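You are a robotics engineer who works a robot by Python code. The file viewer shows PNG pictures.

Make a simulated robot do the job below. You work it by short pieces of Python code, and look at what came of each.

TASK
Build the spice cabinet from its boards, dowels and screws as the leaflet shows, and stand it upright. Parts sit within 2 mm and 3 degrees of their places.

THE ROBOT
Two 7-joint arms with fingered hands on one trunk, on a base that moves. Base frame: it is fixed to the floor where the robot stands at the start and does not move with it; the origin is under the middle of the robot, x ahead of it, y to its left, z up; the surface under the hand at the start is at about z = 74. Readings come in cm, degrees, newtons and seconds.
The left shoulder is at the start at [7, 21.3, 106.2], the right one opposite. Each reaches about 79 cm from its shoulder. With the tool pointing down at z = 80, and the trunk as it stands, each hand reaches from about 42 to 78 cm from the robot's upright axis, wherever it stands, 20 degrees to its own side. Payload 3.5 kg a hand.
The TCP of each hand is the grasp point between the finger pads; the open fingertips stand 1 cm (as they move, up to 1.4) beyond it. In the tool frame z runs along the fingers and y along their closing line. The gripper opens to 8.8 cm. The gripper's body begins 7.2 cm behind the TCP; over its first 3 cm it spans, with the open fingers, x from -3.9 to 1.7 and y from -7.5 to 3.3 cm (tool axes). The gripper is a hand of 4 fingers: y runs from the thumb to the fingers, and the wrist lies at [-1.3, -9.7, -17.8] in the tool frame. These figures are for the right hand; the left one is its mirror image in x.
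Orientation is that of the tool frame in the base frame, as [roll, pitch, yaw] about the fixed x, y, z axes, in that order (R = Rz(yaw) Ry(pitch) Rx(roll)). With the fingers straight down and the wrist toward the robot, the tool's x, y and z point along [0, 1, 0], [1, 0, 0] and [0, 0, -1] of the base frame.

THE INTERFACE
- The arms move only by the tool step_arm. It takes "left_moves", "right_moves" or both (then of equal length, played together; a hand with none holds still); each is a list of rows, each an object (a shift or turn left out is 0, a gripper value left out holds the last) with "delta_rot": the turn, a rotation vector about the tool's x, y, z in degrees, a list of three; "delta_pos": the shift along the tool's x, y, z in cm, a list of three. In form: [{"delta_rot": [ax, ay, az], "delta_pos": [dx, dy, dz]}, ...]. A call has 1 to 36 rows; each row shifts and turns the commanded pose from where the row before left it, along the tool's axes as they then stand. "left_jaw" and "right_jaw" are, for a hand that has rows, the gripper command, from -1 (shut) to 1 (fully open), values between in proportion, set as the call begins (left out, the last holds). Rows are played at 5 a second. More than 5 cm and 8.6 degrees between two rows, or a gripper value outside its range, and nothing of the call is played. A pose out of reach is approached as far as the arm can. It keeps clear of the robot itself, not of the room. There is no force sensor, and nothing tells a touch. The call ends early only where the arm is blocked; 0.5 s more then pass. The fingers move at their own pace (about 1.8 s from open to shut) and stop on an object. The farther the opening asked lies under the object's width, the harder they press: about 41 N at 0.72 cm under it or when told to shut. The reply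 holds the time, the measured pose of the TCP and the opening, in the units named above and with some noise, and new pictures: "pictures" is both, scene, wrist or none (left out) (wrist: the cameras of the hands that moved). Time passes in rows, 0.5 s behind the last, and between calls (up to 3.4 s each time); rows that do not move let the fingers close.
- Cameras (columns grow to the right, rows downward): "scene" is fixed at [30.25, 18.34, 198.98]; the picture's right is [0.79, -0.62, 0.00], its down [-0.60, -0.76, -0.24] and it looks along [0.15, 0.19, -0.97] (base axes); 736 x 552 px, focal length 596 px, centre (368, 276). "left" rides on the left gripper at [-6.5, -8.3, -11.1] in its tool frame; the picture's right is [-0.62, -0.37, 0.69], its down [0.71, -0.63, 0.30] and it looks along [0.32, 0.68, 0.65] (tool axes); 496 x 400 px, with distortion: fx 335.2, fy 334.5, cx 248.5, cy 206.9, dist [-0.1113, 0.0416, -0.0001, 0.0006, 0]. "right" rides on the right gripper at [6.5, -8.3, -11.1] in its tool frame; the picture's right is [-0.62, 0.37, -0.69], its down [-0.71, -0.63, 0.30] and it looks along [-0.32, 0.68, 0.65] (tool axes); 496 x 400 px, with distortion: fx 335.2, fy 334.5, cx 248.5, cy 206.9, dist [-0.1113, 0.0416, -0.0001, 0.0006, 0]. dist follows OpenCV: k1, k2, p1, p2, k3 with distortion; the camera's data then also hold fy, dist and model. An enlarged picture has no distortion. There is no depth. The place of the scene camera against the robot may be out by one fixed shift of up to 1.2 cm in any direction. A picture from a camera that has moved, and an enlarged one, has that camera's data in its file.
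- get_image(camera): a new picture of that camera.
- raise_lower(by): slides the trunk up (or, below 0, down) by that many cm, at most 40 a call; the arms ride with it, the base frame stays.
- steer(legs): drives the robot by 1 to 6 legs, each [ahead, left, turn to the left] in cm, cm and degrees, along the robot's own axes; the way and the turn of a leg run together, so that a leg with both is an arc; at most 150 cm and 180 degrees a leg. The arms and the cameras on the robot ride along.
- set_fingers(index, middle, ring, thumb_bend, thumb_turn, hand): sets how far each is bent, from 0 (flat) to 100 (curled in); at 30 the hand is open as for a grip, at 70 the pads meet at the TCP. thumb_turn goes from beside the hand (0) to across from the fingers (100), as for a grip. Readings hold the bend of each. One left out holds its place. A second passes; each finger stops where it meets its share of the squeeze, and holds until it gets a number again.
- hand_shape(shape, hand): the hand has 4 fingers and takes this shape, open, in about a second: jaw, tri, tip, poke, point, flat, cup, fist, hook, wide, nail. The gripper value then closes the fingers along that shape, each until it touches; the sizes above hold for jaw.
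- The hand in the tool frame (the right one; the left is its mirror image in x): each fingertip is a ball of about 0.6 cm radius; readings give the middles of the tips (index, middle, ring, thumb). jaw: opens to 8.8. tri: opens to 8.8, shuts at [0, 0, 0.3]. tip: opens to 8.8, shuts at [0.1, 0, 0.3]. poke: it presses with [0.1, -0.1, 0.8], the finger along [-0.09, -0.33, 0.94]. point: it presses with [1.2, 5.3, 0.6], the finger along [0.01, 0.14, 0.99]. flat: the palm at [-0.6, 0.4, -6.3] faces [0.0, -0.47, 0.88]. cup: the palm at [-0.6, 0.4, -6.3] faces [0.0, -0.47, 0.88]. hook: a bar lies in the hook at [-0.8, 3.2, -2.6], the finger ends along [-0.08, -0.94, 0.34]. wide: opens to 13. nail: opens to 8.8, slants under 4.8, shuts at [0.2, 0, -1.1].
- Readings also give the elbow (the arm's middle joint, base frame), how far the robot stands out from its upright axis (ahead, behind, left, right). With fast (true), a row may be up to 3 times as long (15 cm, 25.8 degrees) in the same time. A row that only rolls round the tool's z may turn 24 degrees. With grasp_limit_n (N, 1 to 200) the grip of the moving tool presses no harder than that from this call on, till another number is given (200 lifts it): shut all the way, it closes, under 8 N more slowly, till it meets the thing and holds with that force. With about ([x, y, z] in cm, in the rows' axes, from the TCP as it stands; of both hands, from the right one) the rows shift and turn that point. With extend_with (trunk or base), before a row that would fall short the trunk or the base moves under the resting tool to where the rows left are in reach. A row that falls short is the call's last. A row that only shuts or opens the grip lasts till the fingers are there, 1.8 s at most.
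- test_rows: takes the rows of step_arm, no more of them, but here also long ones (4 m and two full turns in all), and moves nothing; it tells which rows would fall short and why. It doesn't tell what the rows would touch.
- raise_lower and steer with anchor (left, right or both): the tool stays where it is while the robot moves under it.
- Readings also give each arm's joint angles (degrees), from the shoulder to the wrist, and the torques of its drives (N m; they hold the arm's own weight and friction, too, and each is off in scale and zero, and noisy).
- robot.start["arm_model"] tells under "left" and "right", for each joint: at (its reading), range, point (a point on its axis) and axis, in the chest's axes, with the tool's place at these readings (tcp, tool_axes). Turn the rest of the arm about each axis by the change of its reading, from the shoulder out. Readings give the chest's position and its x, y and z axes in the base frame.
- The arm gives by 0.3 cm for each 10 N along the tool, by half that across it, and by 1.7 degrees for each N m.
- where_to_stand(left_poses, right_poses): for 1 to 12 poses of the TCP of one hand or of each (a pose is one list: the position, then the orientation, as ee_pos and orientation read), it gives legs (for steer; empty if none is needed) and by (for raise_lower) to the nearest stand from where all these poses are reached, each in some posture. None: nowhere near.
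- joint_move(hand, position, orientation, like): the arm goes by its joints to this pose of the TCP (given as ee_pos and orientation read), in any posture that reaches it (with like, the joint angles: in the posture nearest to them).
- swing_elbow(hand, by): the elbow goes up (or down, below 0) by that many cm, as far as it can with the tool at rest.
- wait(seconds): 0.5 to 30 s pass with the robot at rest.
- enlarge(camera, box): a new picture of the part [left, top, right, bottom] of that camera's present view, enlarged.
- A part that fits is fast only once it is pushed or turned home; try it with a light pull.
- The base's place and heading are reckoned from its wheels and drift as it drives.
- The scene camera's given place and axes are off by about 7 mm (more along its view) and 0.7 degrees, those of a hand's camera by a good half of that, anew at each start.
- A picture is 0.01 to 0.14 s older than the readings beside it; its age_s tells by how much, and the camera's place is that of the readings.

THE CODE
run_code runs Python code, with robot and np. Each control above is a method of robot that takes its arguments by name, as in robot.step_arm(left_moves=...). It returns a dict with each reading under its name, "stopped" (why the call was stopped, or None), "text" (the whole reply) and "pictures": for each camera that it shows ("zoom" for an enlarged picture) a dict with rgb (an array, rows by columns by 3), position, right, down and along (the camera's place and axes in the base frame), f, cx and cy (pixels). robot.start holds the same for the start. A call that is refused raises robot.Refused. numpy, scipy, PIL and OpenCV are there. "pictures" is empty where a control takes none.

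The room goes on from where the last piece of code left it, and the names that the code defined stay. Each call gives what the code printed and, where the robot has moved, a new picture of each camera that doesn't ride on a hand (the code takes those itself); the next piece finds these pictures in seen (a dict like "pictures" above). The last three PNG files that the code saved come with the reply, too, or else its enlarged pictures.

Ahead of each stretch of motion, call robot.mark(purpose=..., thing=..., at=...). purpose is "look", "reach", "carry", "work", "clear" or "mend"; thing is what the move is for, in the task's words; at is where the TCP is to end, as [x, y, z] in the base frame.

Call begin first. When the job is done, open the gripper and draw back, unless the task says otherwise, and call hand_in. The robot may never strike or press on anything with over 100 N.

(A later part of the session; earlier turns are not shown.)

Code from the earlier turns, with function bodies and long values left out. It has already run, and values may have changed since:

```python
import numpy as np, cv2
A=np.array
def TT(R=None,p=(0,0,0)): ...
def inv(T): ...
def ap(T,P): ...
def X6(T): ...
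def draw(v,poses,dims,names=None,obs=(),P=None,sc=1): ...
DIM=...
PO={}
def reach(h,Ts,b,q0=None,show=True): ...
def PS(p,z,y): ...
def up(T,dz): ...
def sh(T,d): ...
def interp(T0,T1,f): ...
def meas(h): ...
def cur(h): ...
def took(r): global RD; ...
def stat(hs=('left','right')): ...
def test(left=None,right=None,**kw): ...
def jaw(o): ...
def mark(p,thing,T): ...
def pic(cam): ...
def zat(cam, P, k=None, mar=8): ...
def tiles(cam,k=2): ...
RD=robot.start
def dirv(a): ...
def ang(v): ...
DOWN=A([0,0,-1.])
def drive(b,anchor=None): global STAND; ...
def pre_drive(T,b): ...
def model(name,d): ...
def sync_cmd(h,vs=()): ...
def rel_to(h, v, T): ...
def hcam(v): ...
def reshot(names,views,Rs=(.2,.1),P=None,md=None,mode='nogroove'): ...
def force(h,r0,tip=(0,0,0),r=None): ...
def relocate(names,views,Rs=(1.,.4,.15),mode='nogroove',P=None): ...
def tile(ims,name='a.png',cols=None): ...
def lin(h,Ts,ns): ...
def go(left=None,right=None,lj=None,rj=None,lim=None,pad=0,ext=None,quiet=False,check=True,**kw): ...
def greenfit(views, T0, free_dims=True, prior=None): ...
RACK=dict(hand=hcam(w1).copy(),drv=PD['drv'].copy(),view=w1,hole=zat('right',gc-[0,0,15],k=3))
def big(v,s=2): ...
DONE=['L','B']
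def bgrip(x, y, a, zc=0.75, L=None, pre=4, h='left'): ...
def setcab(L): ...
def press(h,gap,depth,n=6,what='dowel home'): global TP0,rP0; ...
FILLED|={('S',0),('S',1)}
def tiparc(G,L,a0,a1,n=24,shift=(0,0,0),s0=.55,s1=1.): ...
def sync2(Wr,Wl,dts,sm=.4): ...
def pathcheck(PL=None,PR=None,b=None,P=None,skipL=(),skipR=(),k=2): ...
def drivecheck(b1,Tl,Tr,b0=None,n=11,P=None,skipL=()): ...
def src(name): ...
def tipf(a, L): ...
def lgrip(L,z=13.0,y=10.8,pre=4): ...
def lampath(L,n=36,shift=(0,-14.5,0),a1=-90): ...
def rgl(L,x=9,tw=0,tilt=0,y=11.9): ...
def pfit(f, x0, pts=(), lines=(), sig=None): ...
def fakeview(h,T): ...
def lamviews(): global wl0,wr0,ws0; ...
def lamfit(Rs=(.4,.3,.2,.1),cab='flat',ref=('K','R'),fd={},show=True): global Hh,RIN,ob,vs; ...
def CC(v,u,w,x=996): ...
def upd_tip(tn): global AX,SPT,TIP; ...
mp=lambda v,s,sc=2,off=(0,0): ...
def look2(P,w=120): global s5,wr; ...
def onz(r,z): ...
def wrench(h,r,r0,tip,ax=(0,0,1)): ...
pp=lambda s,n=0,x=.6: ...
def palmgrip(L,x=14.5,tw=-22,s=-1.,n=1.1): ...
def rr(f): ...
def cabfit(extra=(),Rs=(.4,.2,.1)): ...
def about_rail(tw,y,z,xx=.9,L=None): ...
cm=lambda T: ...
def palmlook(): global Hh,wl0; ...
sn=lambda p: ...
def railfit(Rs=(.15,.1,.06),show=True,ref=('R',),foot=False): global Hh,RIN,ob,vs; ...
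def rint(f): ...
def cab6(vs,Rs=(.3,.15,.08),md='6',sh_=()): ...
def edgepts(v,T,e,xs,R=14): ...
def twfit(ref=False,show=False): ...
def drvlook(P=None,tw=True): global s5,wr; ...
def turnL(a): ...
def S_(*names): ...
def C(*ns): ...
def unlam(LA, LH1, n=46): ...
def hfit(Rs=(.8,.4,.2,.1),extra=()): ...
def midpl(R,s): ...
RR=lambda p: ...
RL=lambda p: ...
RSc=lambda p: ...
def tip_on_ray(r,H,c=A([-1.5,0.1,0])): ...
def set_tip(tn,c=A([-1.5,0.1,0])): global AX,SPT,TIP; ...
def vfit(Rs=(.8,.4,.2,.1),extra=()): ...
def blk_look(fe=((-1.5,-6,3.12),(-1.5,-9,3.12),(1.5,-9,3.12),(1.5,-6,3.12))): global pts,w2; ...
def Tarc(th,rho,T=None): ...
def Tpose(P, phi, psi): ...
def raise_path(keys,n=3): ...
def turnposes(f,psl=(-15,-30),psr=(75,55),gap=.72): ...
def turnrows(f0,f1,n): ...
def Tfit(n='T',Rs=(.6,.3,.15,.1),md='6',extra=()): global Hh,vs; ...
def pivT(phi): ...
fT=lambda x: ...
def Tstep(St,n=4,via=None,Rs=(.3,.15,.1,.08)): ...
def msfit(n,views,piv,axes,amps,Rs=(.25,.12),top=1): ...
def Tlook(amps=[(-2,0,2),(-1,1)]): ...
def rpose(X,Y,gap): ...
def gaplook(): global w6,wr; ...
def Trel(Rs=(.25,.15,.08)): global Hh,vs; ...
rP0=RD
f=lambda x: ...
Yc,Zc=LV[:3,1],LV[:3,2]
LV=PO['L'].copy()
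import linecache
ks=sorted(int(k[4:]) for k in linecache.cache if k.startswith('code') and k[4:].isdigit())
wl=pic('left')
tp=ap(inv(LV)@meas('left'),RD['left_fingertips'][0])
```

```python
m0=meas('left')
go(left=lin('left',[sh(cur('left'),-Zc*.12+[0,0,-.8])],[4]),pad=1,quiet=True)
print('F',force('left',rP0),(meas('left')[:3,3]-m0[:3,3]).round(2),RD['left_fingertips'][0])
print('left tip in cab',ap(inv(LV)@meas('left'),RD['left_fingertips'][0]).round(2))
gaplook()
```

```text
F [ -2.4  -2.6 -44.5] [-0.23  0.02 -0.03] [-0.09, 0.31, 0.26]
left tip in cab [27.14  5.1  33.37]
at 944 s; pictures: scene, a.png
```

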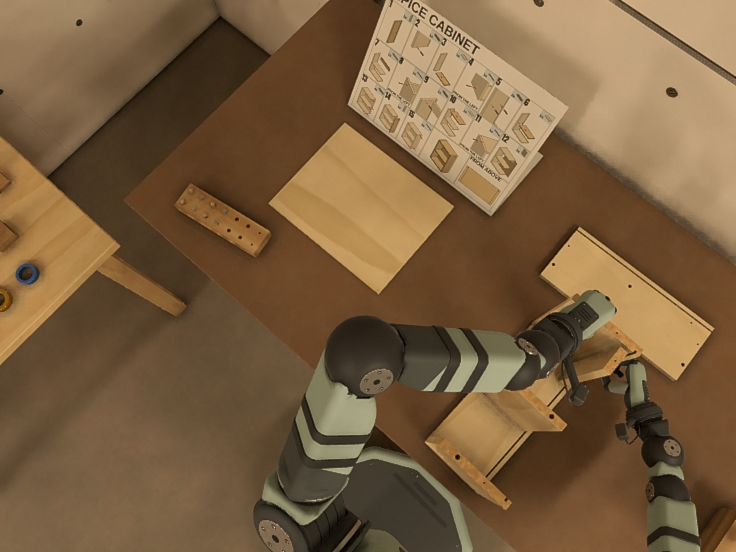

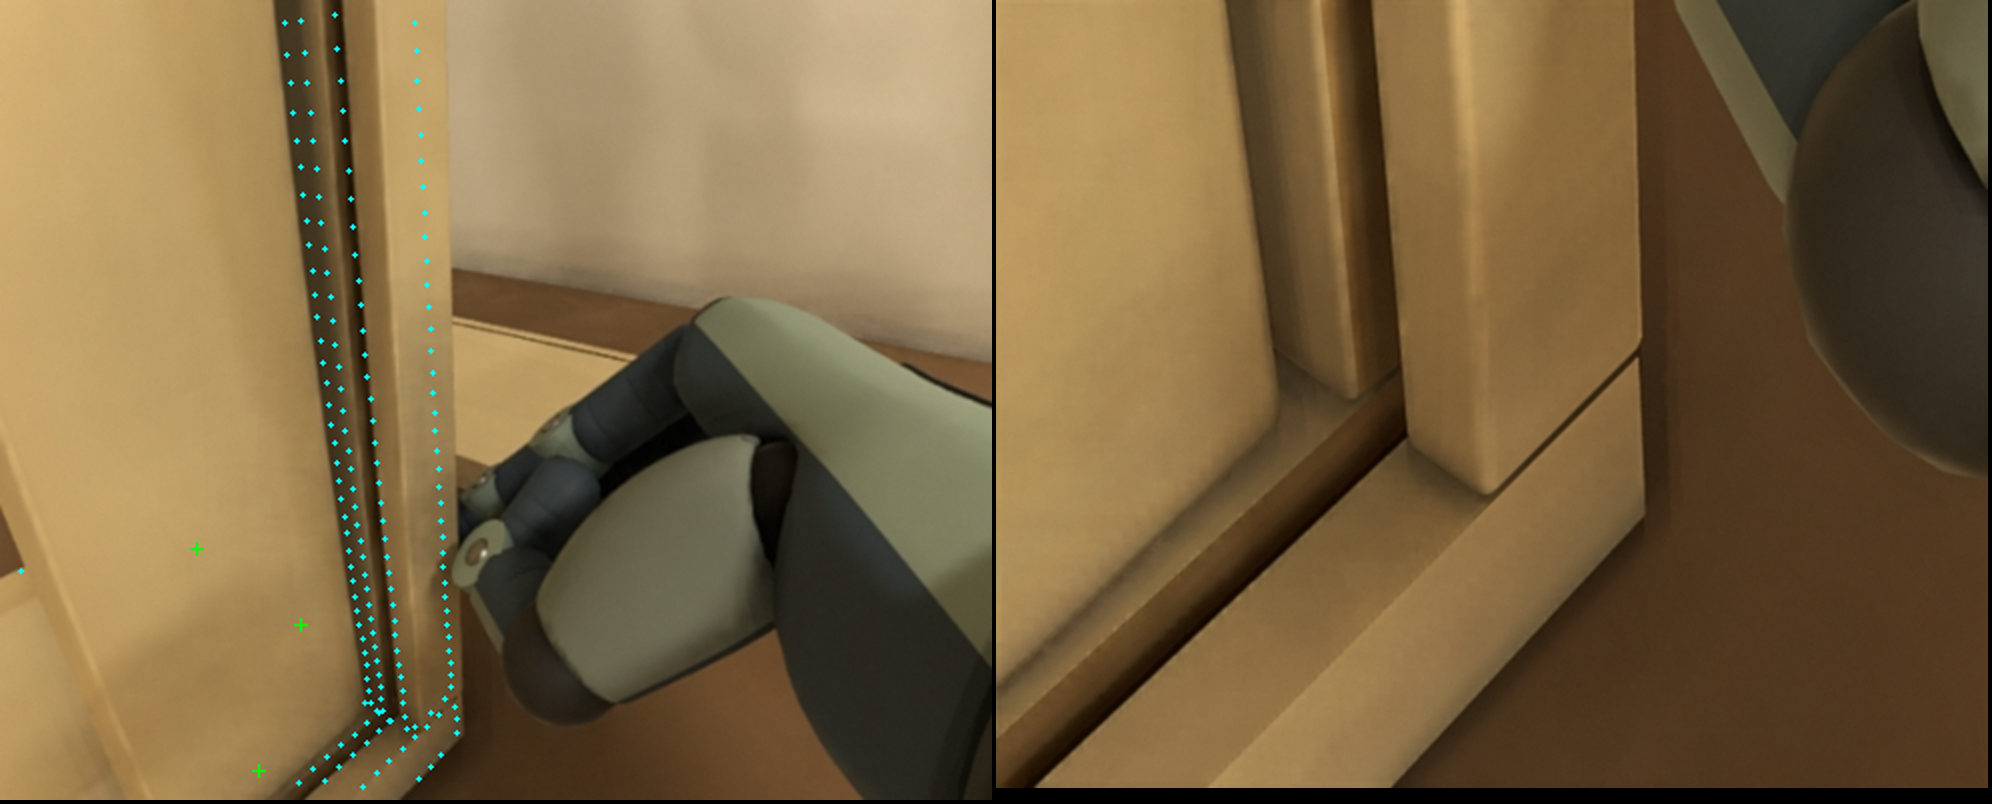

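```python
m0=meas('left')
go(left=lin('left',[sh(cur('left'),Zc*.06-Yc*.0+[0,0,-.5])],[3]),pad=1,quiet=True)
print('F',force('left',rP0),(meas('left')[:3,3]-m0[:3,3]).round(2),RD['left_fingertips'][0])
print('left tip in cab',ap(inv(LV)@meas('left'),RD['left_fingertips'][0]).round(2))
gaplook()
```

```text
STOPPED: stopped in row 4 (left hand): the arm was blocked; the commanded pose is now the measured one
['stopped in row 4 (left hand): the arm was blocked; the commanded pose is now the measured one']
left t 945 p [ 72.16  -3.31 101.15] dp [ 1.03 -0.14  3.64] dr [-1.54 -3.61  0.57] open 0.0 q [140, 17, 37, 106, 27, 22, -10] elb [ 39.  19. 130.]
Traceback (most recent call last):
  File "code487", line 2, in <module>
    go(left=lin('left',[sh(cur('left'),Zc*.06-Yc*.0+[0,0,-.5])],[3]),pad=1,quiet=True)
    ~~^^^^^^^^^^^^^^^^^^^^^^^^^^^^^^^^^^^^^^^^^^^^^^^^^^^^^^^^^^^^^^^^^^^^^^^^^^^^^^^^
  File "code90", line 22, in go
    raise RuntimeError('stopped')
RuntimeError: stopped
at 946 s; pictures: scene
```

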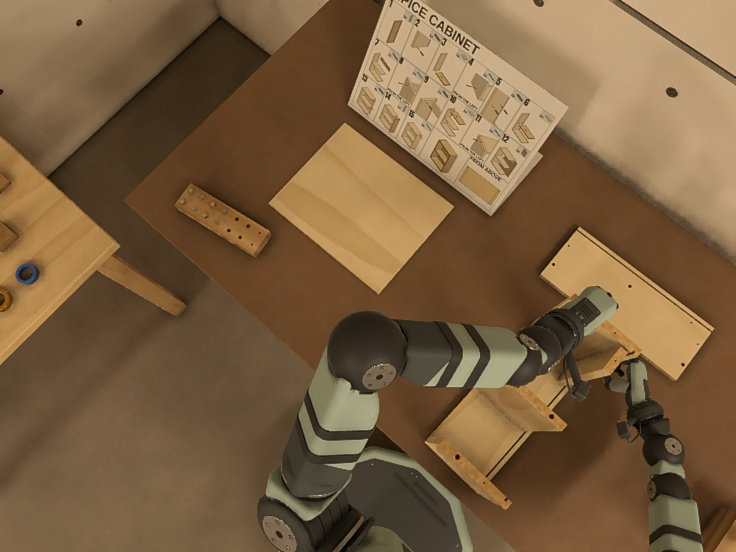

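```python
print('F',force('left',rP0),RD['left_fingertips'][0])
print('left tip in cab',ap(inv(LV)@meas('left'),RD['left_fingertips'][0]).round(2))
gaplook();wl=pic('left');tile([big(draw(wl,PO,DIM,['T','L']))],'b.png')
```

```text
F [-0.7 -0.8 -8.8] [-0.44, -0.74, -0.04]
left tip in cab [26.96  5.24 33.37]
at 946 s; pictures: a.png, b.png
```

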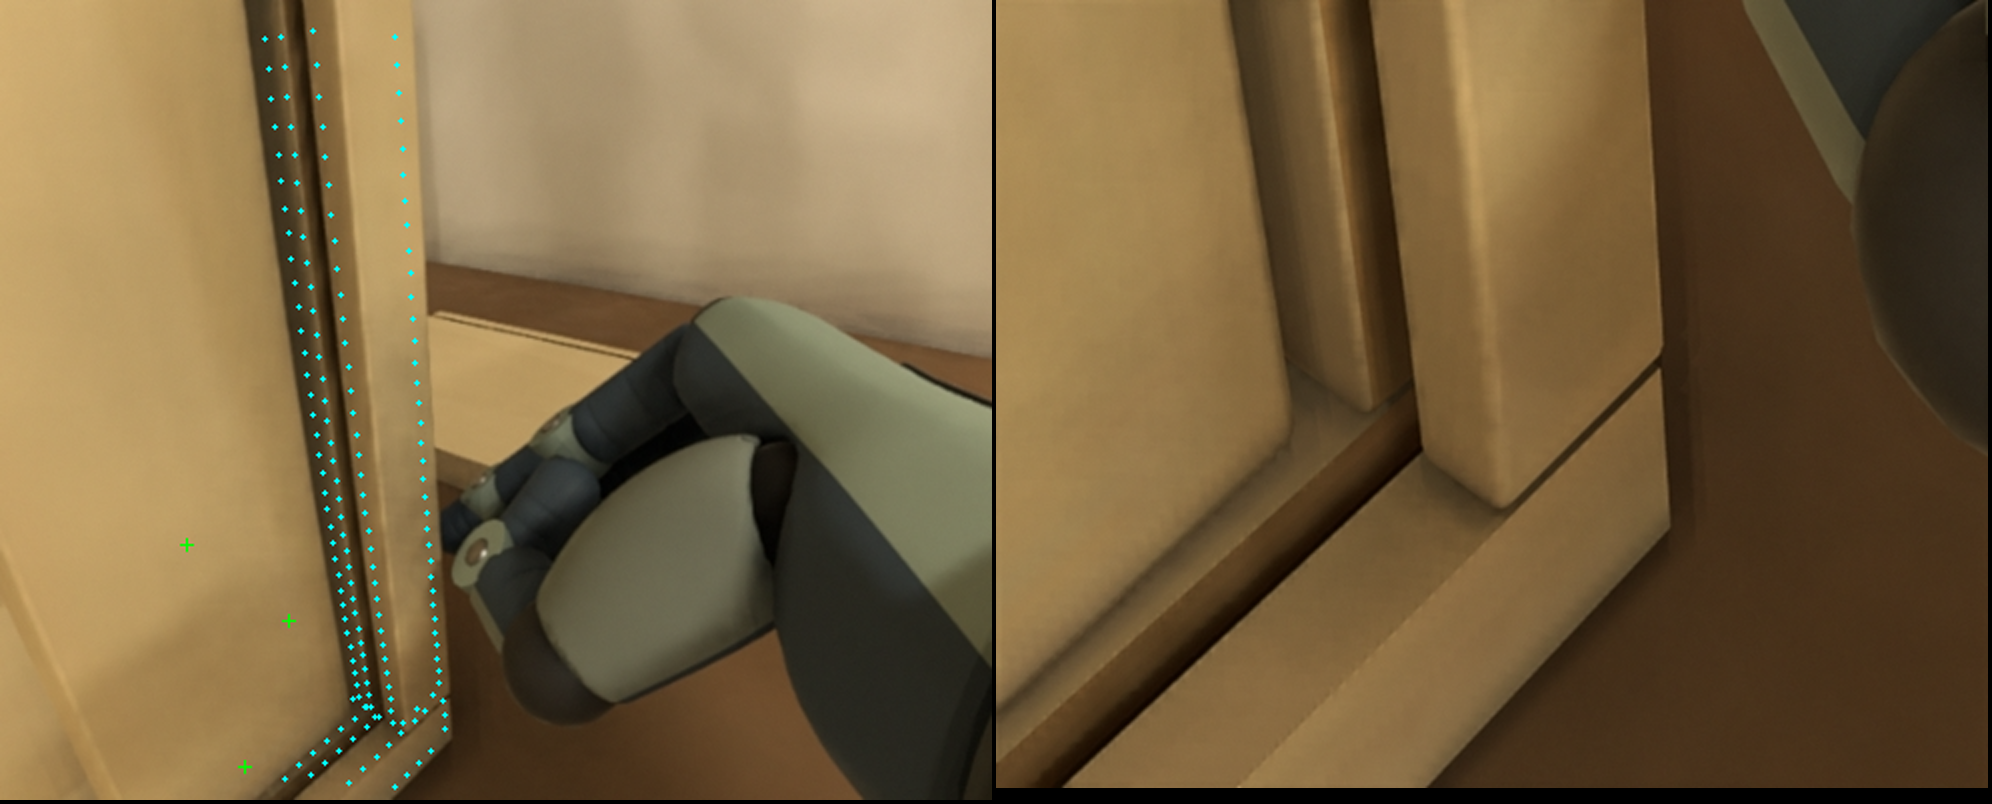

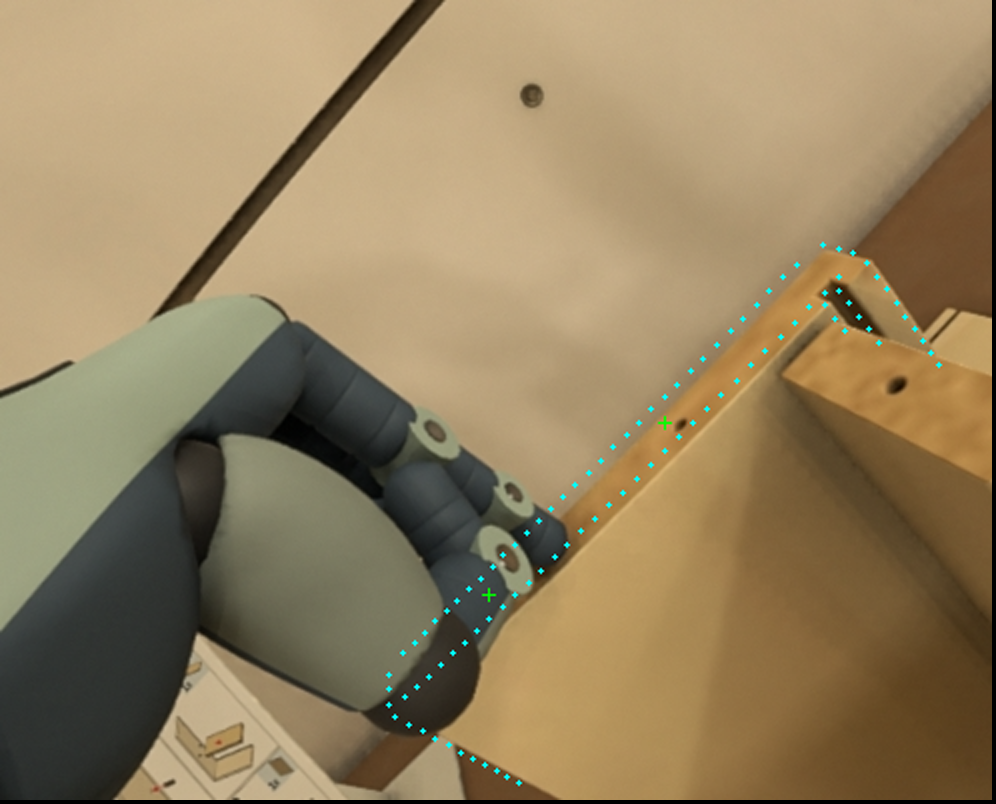

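```python
w=zat('right',ap(LV,[1.5,12.5,34]),k=6);tile([big(w)],'a.png')
S_('bgrip','lgrip','tiparc','lampath','unlam','tipc','tipf','cabT','setcab','hfit','pathcheck')
```

```text
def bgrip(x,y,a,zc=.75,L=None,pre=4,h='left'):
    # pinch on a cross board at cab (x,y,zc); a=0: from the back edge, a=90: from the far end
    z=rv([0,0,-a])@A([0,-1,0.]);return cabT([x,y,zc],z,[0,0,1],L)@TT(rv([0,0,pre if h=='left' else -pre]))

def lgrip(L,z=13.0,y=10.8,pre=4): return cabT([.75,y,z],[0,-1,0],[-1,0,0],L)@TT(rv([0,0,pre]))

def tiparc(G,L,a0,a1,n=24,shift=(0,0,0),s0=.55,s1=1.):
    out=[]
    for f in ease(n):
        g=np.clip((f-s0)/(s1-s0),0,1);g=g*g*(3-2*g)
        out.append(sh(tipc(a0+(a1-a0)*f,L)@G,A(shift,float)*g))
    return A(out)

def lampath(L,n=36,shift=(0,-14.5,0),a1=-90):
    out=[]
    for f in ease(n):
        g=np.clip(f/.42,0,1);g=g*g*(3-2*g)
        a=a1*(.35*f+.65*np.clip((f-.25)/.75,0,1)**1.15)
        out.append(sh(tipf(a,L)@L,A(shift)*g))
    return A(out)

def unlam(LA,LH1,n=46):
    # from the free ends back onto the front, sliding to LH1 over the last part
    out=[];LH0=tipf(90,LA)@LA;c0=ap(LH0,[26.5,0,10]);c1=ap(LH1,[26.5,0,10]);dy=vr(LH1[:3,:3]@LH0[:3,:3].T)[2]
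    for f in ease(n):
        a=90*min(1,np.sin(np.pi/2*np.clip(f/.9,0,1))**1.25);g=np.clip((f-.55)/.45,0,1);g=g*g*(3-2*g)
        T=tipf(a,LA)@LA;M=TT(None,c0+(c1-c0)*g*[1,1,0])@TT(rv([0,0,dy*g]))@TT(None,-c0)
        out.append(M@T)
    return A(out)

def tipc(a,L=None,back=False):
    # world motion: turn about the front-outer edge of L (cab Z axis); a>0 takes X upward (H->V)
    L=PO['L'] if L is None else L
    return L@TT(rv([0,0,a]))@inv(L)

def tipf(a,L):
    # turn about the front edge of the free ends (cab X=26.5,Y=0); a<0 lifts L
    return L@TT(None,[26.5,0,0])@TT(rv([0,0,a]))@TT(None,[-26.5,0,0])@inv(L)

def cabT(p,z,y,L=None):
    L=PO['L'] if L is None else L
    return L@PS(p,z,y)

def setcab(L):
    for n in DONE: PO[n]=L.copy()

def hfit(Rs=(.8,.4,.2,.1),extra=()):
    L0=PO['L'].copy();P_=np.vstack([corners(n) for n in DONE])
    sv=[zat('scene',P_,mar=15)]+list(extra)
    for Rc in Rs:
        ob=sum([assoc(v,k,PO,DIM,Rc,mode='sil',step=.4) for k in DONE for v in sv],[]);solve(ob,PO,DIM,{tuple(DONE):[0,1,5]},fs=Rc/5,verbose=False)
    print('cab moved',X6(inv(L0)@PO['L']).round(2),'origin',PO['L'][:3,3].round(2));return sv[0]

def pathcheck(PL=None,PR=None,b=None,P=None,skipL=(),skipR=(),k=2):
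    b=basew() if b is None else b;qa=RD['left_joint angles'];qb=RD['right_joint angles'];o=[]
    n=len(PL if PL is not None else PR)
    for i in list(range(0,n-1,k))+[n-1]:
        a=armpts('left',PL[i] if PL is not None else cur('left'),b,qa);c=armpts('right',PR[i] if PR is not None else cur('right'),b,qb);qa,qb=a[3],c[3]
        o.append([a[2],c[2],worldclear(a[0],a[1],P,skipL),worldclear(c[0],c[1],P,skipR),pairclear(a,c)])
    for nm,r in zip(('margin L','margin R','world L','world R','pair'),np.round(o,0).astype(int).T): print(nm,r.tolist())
at 946 s; pictures: a.png
```

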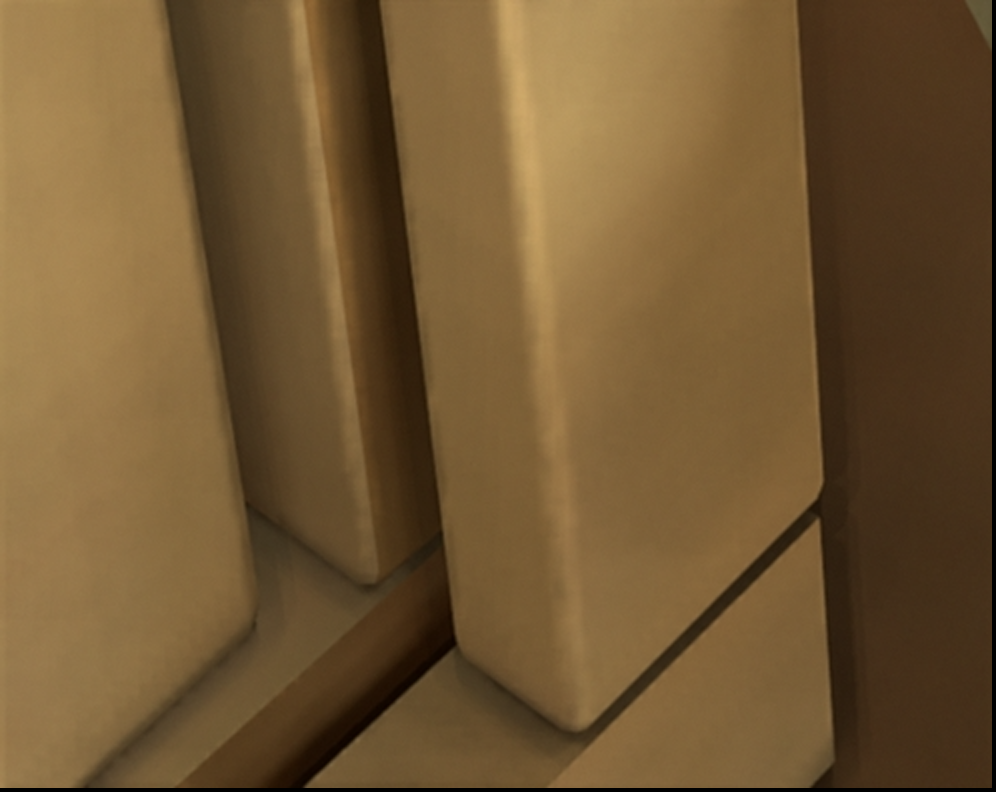

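```python
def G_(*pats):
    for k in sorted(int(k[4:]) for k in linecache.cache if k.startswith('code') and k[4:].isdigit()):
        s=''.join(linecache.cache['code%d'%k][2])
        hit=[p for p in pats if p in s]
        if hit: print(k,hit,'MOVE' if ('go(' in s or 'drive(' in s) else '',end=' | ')
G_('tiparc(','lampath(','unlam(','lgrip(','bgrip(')
```

```text
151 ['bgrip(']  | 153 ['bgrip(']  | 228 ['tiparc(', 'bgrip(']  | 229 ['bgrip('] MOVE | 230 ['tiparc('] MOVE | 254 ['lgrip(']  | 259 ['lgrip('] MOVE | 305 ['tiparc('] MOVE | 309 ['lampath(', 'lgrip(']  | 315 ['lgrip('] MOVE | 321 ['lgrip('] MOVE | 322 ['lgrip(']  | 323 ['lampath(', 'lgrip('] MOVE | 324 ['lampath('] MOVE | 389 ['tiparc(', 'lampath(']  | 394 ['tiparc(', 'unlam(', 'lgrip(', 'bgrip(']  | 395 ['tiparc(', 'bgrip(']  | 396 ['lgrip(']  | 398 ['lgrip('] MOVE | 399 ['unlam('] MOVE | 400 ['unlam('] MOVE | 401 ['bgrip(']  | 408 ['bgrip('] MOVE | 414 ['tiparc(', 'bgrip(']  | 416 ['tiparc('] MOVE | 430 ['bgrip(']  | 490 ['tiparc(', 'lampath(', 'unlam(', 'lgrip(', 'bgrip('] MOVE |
at 946 s; pictures: none, as the robot has not moved
```

```python
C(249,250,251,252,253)
S_('drvmeas','headoff','seat','scrmeas','tipT2','drvlook','look2','wrench','drive','pre_drive','relocate','rel_to','moveM')
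```

```text
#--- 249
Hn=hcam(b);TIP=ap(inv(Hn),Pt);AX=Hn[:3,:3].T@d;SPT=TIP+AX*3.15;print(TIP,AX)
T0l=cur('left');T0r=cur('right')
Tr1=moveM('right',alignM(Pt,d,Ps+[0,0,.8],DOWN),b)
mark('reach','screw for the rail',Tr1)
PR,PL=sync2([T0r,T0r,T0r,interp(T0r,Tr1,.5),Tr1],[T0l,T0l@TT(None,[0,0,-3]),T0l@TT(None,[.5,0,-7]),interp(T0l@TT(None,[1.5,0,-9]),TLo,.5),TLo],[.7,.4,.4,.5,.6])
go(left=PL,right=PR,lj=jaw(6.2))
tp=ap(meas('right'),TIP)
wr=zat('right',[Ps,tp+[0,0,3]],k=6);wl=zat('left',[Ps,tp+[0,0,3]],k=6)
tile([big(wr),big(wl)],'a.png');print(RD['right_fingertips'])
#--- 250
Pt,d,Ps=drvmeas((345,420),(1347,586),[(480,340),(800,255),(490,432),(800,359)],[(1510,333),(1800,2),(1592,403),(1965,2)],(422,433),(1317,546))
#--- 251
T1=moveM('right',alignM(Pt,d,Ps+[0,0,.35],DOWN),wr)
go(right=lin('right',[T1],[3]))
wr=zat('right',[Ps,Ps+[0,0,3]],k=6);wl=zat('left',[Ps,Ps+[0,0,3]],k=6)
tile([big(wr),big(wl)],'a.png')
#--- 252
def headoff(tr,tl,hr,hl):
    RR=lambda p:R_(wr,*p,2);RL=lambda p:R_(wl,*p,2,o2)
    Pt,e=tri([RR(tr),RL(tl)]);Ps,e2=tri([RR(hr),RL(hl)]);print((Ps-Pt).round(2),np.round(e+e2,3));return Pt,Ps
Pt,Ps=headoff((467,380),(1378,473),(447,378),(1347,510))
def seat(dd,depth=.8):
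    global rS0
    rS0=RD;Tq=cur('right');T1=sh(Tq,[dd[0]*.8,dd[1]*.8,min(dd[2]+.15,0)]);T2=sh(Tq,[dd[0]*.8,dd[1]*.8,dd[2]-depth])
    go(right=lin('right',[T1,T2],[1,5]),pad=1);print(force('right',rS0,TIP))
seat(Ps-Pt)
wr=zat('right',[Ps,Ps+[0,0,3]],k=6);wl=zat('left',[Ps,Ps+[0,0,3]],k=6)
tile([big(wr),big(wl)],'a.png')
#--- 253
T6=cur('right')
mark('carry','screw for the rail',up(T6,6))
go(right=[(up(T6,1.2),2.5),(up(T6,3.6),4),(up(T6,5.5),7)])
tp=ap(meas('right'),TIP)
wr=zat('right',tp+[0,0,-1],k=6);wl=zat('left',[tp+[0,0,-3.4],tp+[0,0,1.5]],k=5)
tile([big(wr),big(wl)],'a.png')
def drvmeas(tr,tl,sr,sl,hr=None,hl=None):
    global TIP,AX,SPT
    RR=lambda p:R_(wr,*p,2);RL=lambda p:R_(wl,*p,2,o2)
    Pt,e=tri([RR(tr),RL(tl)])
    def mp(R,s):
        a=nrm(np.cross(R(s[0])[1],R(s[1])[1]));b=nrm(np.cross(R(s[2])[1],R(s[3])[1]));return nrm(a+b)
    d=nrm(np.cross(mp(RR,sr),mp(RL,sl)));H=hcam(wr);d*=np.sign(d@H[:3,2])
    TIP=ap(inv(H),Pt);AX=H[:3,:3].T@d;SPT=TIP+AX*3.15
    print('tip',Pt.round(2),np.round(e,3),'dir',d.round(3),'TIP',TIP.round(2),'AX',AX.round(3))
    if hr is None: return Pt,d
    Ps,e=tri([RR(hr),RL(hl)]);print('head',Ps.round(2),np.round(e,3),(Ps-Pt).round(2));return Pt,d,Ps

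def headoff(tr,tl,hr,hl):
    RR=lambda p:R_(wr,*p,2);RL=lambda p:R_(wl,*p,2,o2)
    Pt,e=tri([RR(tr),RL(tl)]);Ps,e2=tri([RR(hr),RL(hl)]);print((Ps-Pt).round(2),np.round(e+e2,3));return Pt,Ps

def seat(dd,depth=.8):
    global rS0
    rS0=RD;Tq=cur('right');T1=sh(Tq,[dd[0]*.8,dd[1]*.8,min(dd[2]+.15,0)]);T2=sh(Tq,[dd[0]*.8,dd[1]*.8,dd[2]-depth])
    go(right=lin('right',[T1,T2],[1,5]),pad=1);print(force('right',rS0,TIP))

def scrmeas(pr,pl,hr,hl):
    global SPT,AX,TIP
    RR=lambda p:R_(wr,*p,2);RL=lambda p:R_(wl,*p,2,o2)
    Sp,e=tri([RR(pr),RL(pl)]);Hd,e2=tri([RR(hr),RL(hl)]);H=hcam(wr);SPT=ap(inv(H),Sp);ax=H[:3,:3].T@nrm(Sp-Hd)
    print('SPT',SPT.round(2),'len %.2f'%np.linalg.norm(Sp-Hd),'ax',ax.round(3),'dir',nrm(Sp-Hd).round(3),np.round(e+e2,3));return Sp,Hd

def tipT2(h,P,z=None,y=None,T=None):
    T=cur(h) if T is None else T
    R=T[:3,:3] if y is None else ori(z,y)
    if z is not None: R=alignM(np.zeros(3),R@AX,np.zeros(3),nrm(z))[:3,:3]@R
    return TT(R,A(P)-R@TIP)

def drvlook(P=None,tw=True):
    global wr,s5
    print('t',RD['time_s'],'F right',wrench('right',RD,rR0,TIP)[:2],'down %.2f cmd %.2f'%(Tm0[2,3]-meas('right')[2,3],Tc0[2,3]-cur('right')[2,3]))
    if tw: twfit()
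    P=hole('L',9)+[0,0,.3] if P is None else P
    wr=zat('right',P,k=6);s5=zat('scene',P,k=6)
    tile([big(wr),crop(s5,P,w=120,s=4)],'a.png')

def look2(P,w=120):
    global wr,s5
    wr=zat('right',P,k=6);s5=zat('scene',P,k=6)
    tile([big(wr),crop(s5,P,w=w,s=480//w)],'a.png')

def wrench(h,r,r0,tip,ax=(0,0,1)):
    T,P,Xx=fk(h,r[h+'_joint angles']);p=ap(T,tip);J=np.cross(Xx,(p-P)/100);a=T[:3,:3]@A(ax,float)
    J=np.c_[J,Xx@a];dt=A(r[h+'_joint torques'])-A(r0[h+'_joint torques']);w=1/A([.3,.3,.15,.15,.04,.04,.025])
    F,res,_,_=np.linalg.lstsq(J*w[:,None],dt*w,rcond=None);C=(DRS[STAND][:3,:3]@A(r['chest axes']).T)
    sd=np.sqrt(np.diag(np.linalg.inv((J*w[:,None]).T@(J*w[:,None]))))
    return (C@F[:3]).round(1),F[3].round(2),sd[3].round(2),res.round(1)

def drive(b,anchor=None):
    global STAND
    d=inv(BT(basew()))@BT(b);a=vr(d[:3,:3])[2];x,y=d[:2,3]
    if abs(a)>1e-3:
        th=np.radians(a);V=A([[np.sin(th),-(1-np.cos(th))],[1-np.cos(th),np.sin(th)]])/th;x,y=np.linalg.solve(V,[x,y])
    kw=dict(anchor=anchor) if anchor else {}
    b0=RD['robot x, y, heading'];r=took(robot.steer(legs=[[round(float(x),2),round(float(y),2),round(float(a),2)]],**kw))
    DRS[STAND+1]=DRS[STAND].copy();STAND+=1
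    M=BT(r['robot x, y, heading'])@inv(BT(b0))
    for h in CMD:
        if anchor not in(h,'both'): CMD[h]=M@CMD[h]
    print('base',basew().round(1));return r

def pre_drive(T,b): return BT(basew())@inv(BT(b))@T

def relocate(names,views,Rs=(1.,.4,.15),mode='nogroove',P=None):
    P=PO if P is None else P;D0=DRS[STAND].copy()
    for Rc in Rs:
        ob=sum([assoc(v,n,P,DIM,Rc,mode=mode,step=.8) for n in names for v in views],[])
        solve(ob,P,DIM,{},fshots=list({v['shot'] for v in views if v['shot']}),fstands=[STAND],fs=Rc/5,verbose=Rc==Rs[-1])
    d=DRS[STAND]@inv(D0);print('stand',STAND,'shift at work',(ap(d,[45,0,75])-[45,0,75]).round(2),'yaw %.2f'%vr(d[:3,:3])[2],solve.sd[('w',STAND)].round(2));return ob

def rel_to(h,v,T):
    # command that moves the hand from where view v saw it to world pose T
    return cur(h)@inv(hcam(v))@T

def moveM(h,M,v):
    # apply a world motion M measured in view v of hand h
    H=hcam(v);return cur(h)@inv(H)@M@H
at 946 s; pictures: none, as the robot has not moved
```

```python
if 'T' not in DONE: DONE.append('T')
setcab(LV);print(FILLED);print([ (i,np.round(h_[0],2).tolist()) for i,h_ in enumerate(model('T',DIM)['holes'])])
S_('reach','armpts','basew','sync','plan','lin')
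G=bgrip(22.9,9.5,90,zc=15.75,pre=4);arc=tiparc(G,LV,0,-90,shift=(0,-2.5,0))
Dr=RACK['now'];gc=Dr[:3,3];yd=ang(Dr[:3,0]);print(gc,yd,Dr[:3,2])
Tg=PS(gc-[0,0,5.6],DOWN,dirv(yd))@TT(None,[.8,0,0])
for b in([10.3,-8,-3.3],[6,-6,-4],[1,-3,-5]):
    print(b,reach('left',[up(G,8),G]+list(arc[[8,12,16,23]]),b+[110],RD['left_joint angles'],show=False),reach('right',[up(Tg,12),Tg],b+[110],RD['right_joint angles'],show=False))
```

```text
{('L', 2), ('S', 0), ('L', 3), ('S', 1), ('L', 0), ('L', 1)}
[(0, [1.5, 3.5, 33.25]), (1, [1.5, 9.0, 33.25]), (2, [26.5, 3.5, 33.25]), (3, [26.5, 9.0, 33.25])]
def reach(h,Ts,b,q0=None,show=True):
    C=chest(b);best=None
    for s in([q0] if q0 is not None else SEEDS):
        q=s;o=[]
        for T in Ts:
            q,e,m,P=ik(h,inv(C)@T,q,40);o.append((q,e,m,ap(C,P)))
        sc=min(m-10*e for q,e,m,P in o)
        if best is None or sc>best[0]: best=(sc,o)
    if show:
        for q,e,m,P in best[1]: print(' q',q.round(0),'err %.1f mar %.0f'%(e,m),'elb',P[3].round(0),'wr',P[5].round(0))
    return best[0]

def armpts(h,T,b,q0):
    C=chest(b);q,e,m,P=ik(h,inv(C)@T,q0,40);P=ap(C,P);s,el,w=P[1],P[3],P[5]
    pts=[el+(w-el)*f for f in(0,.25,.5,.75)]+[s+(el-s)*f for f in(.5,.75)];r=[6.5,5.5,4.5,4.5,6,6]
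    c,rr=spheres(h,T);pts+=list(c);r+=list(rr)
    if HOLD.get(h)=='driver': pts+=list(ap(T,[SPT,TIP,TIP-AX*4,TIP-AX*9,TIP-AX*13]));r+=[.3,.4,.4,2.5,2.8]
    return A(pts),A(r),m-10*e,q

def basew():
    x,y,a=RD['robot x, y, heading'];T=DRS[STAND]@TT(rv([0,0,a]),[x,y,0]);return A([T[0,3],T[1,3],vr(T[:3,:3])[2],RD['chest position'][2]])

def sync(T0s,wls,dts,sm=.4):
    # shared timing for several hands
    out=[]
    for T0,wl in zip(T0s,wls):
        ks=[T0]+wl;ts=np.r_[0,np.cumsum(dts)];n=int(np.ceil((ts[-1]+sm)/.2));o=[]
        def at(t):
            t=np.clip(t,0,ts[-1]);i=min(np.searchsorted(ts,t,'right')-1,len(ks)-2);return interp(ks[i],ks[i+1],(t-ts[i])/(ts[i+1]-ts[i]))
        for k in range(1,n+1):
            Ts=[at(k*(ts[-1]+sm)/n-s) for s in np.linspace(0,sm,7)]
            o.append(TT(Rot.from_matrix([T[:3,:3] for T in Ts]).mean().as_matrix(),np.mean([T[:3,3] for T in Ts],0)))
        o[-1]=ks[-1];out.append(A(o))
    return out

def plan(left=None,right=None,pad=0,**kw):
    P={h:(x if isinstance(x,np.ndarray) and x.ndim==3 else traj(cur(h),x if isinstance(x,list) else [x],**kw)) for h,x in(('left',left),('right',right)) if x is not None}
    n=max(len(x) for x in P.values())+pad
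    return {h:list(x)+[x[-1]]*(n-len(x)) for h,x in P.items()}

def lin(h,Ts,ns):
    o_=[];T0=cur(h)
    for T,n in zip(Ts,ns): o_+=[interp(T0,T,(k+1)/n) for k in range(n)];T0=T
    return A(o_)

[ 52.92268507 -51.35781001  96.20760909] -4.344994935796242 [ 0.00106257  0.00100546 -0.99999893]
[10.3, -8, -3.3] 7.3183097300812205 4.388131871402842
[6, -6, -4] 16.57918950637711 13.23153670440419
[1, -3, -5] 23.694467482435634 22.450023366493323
at 946 s; pictures: none, as the robot has not moved
```

```python
FILLED|={('T',0)}
sync_cmd('left');sync_cmd('right')
T0l=cur('left');T0r=cur('right');dfl=T0l[:3,:3]@(A(RD['left_fingertips'][0])-[-.28,.02,.2]);print(dfl)
b1=[1,-3,-5]
TLp=pre_drive(up(G,8.5),b1);TRp=pre_drive(up(Tg,13),b1);print(TLp[:3,3],TRp[:3,3])
Tl1=sh(T0l,dfl+[0,0,.5])
Wl=[Tl1,up(Tl1,3.5),up(interp(Tl1,TLp,.3),4),up(interp(Tl1,TLp,.7),2),TLp]
Wr=[sh(T0r,Yc*1.5+Zc*.5+[0,0,.3]),sh(T0r,Yc*6+[0,0,3]),sh(interp(T0r,TRp,.3),[0,-2,8]),sh(interp(T0r,TRp,.7),[0,0,8]),TRp]
PR,PL=sync2(Wr,Wl,[.6,.5,.7,.9,.7]);print(len(PR));pathcheck(PL,PR,k=2);test(left=PL,right=PR)
drivecheck(b1,TLp,TRp)
```

```text
[-0.81034649 -0.01839024 -0.06164712]
[ 63.03531382 -10.3970796  105.38455114] [ 63.73552365 -54.01588848 103.60760909]
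19
margin L [39, 36, 34, 31, 28, 26, 25, 24, 24, 23]
margin R [47, 47, 50, 58, 60, 53, 40, 28, 23, 22]
world L [2, 2, 3, 4, 6, 6, 6, 5, 4, 4]
world R [0, 1, 3, 2, 4, 7, 10, 7, 5, 5]
pair [17, 18, 20, 22, 19, 18, 19, 21, 24, 26]
19 rows: every row is in reach
left fingertips at the last pose, as now bent (base frame): [[62.5, 0.0, 104.9], [62.6, 1.0, 109.0], [62.2, 2.4, 109.7], [62.6, -0.2, 108.4]]
right fingertips at the last pose, as now bent (base frame): [[71.0, -42.2, 103.3], [70.8, -43.3, 107.5], [70.7, -44.6, 108.2], [70.6, -41.9, 107.0]]
[[ 4  4  4  4  4  4  4  4  5  5  5]
 [ 5  5  5  5  5  5  5  5  5  5  5]
 [10  9  8  8  7  6  5  4  3  2  1]]
at 946 s; pictures: scene
```

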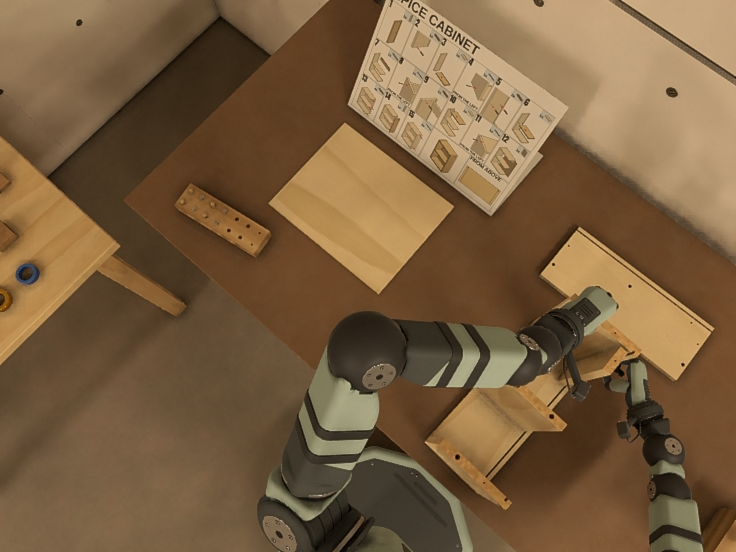

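```python
mark('clear','top board',TLp)
go(left=PL,right=PR)
took(robot.hand_shape(shape='jaw',hand='left'));took(robot.hand_shape(shape='jaw',hand='right'))
mark('reach','shelf (to tip the frame onto its front)',G)
drive(b1)
s=hfit(Rs=(.4,.2,.1));LV=PO['L'].copy()
vL=tiles('left');vR=tiles('right')
ob=relocate(['L','S','B','Ra','R'],vL+vR)
tile([big(draw(pic('left'),PO,DIM,DONE)),big(draw(pic('right'),{'drv':Dr},DIM,['drv']))],'a.png');stat()
```

```text
left t 950 p [ 62.73 -10.56 105.12] dp [-0.31 -0.16 -0.26] dr [ 0.24  0.38 -0.31] open 0.0 q [150, 1, 48, 97, 46, -18, 3] elb [ 35.  10. 134.]
right t 950 p [ 63.08 -53.83 103.56] dp [-0.66  0.19 -0.05] dr [0.2  0.09 0.05] open 0.0 q [141, 59, 51, 80, 64, -12, -69] elb [ 27. -55. 122.]
base [  1.   -2.9  -5.2 109.7]
cab moved [ 0.   -0.08  0.07 -0.2  -0.   -0.  ] origin [38.42  3.47 73.98]
edges 276 med 0.013 p90 0.090 | pts 7 med 0.006 max 0.090
stand 17 shift at work [ 0.07  0.18 -0.  ] yaw -0.24 [0.06 0.05 0.08]
left t 954 p [ 53.38  -6.92 104.87] dp [-0.26 -0.02 -0.51] dr [0.38 0.56 0.09] open 8.68 q [150, 1, 48, 96, 46, -18, 3] elb [ 27.  14. 134.]
right t 954 p [ 52.54 -50.36 103.58] dp [-0.17  0.17 -0.03] dr [ 0.09 -0.11  0.24] open 8.15 q [141, 59, 51, 81, 64, -11, -69] elb [ 16. -50. 122.]
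at 961 s; pictures: scene, a.png
```

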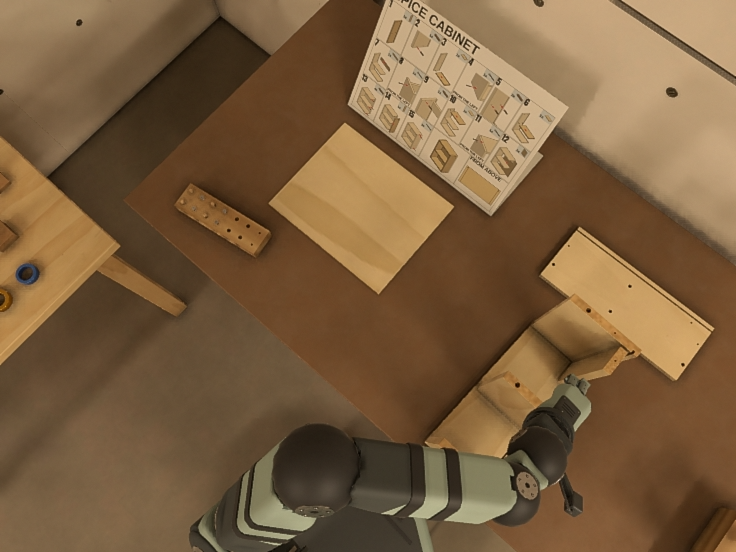

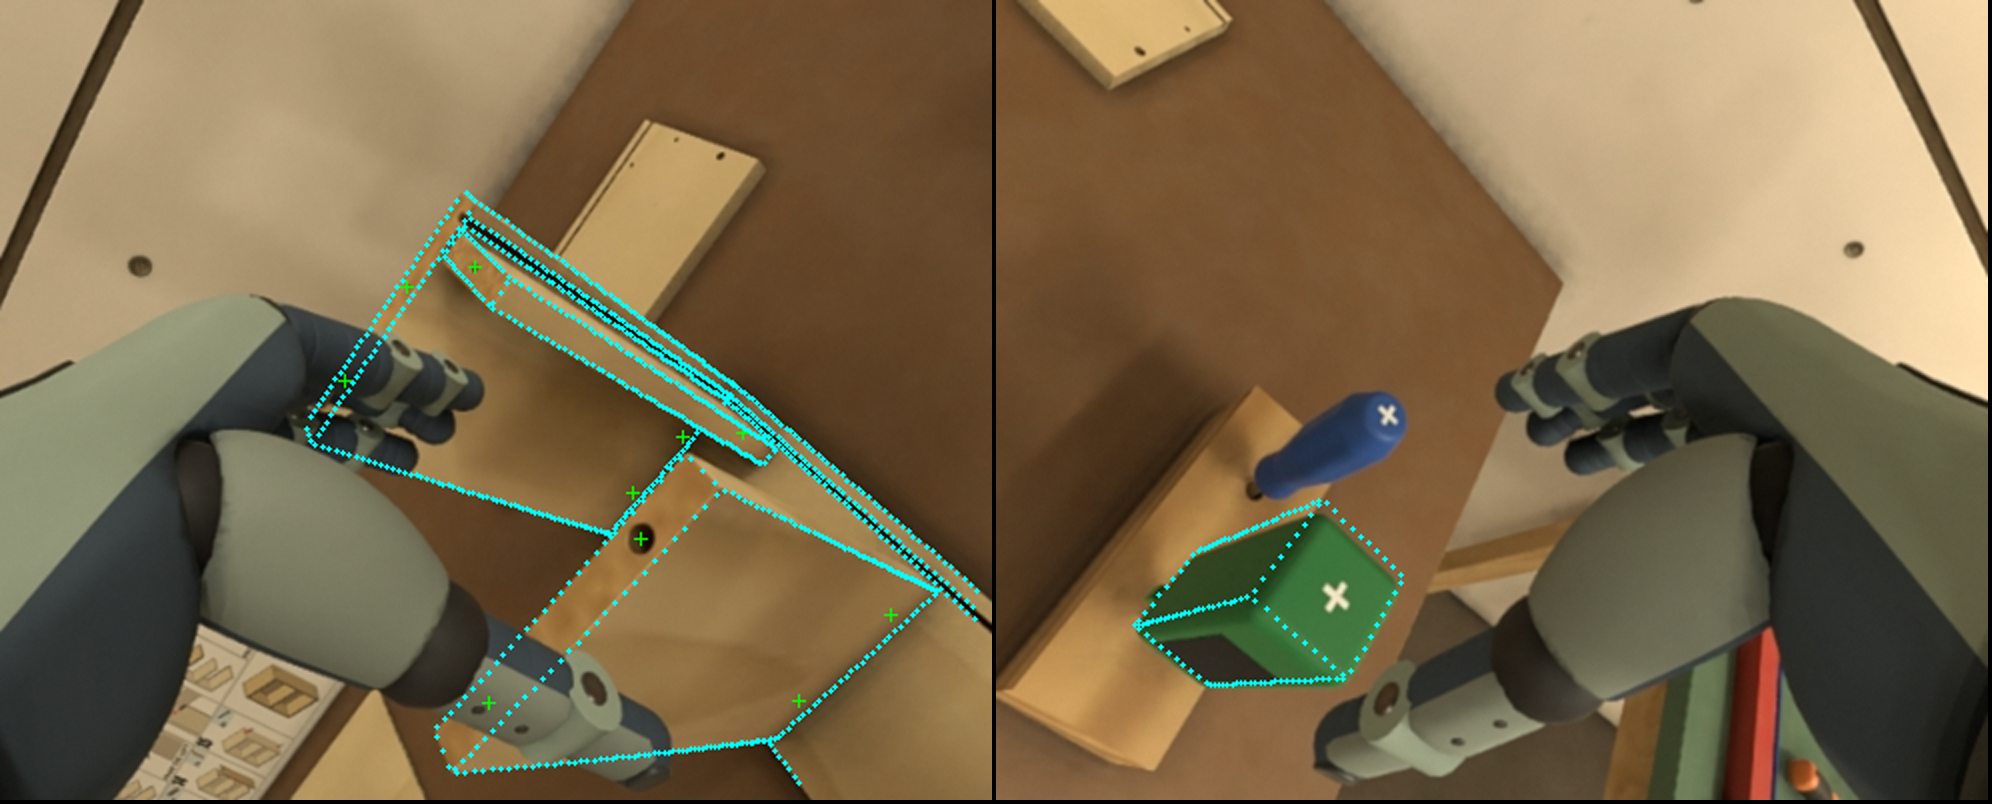

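```python
wr=zat('right',[gc,gc-[0,0,11]],mar=40)
Dr2=greenfit([wr],Dr,False,prior=A([.5,.5,.15,2,2,5]));print(X6(inv(Dr)@Dr2).round(2))
gc=Dr2[:3,3];yd=ang(Dr2[:3,0])
Tg=PS(gc-[0,0,5.45],DOWN,dirv(yd))@TT(None,[.8,0,0]);Tgc=rel_to('right',wr,Tg)
G=bgrip(22.9,9.5,90,zc=15.75,pre=4);Gc=rel_to('left',vL[0],G)
print(Tgc[:3,3]-Tg[:3,3],Gc[:3,3]-G[:3,3])
PR,PL=sync2([up(Tgc,8),up(Tgc,4),Tgc],[up(Gc,6.5),up(Gc,4.3),Gc],[.6,.5,.7])
mark('reach','shelf and powered screwdriver',Gc)
go(left=PL,right=PR,lj=jaw(3.4),rj=jaw(6.2))
vs=tiles('left');reshot(DONE,vs,mode='sil',Rs=(.3,.1));Hh=hcam(vs[0]);tp=ap(inv(LV)@Hh,RD['left_fingertips']);print(tp.round(2))
dz=15.75-(tp[:3,2].mean()+tp[3,2])/2;print(dz)
w1=pic('right');D3=greenfit([w1],Dr2,False,prior=A([.3,.3,.15,2,2,3]));print('drv in hand',(inv(hcam(w1))@D3).round(2),RD['right_fingertips'])
tile([big(draw(pic('left'),PO,DIM,DONE)),big(draw(w1,{'drv':D3},DIM,['drv']))],'a.png')
```

```text
green med 0.020 [-0.47 -0.02 -0.54  0.32  0.4  -0.02  0.   -0.   -0.  ]
[-0.47 -0.02 -0.54  0.32  0.4  -0.02]
[ 0.2344414  -0.23981003 -0.01979774] [ 0.4145401  -0.01972642  0.34724259]
left t 966 p [53.77 -6.82 96.8 ] dp [-0.25  0.11 -0.43] dr [ 0.16  0.51 -0.03] open 3.29 q [141, -1, 46, 102, 42, -5, 8] elb [ 30.  13. 131.]
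right t 966 p [ 52.52 -50.44  91.26] dp [-0.23  0.3  -0.02] dr [ 0.01 -0.31  0.19] open 6.0 q [129, 66, 46, 89, 48, -2, -67] elb [ 16. -52. 117.]
edges 746 med 0.017 p90 0.078 | pts 0 med 0.000 max 0.000
[[22.42 10.17 17.82]
 [22.5   8.71 18.07]
 [22.76  7.33 18.14]
 [22.5   9.37 13.23]]
0.12835430233776002
green med 0.052 [-0.2  -0.25  0.16 -1.01  1.51  0.55 -0.   -0.   -0.  ]
drv in hand [[-0.01 -1.   -0.01 -0.67]
 [ 1.   -0.01  0.03 -0.14]
 [-0.03 -0.01  1.   -5.35]
 [ 0.    0.    0.    1.  ]] [[0.51, 3.77, 0.29], [-0.97, 3.71, 0.28], [-2.31, 3.72, 0.01], [0.0, -3.8, 0.22]]
at 967 s; pictures: scene, a.png
```

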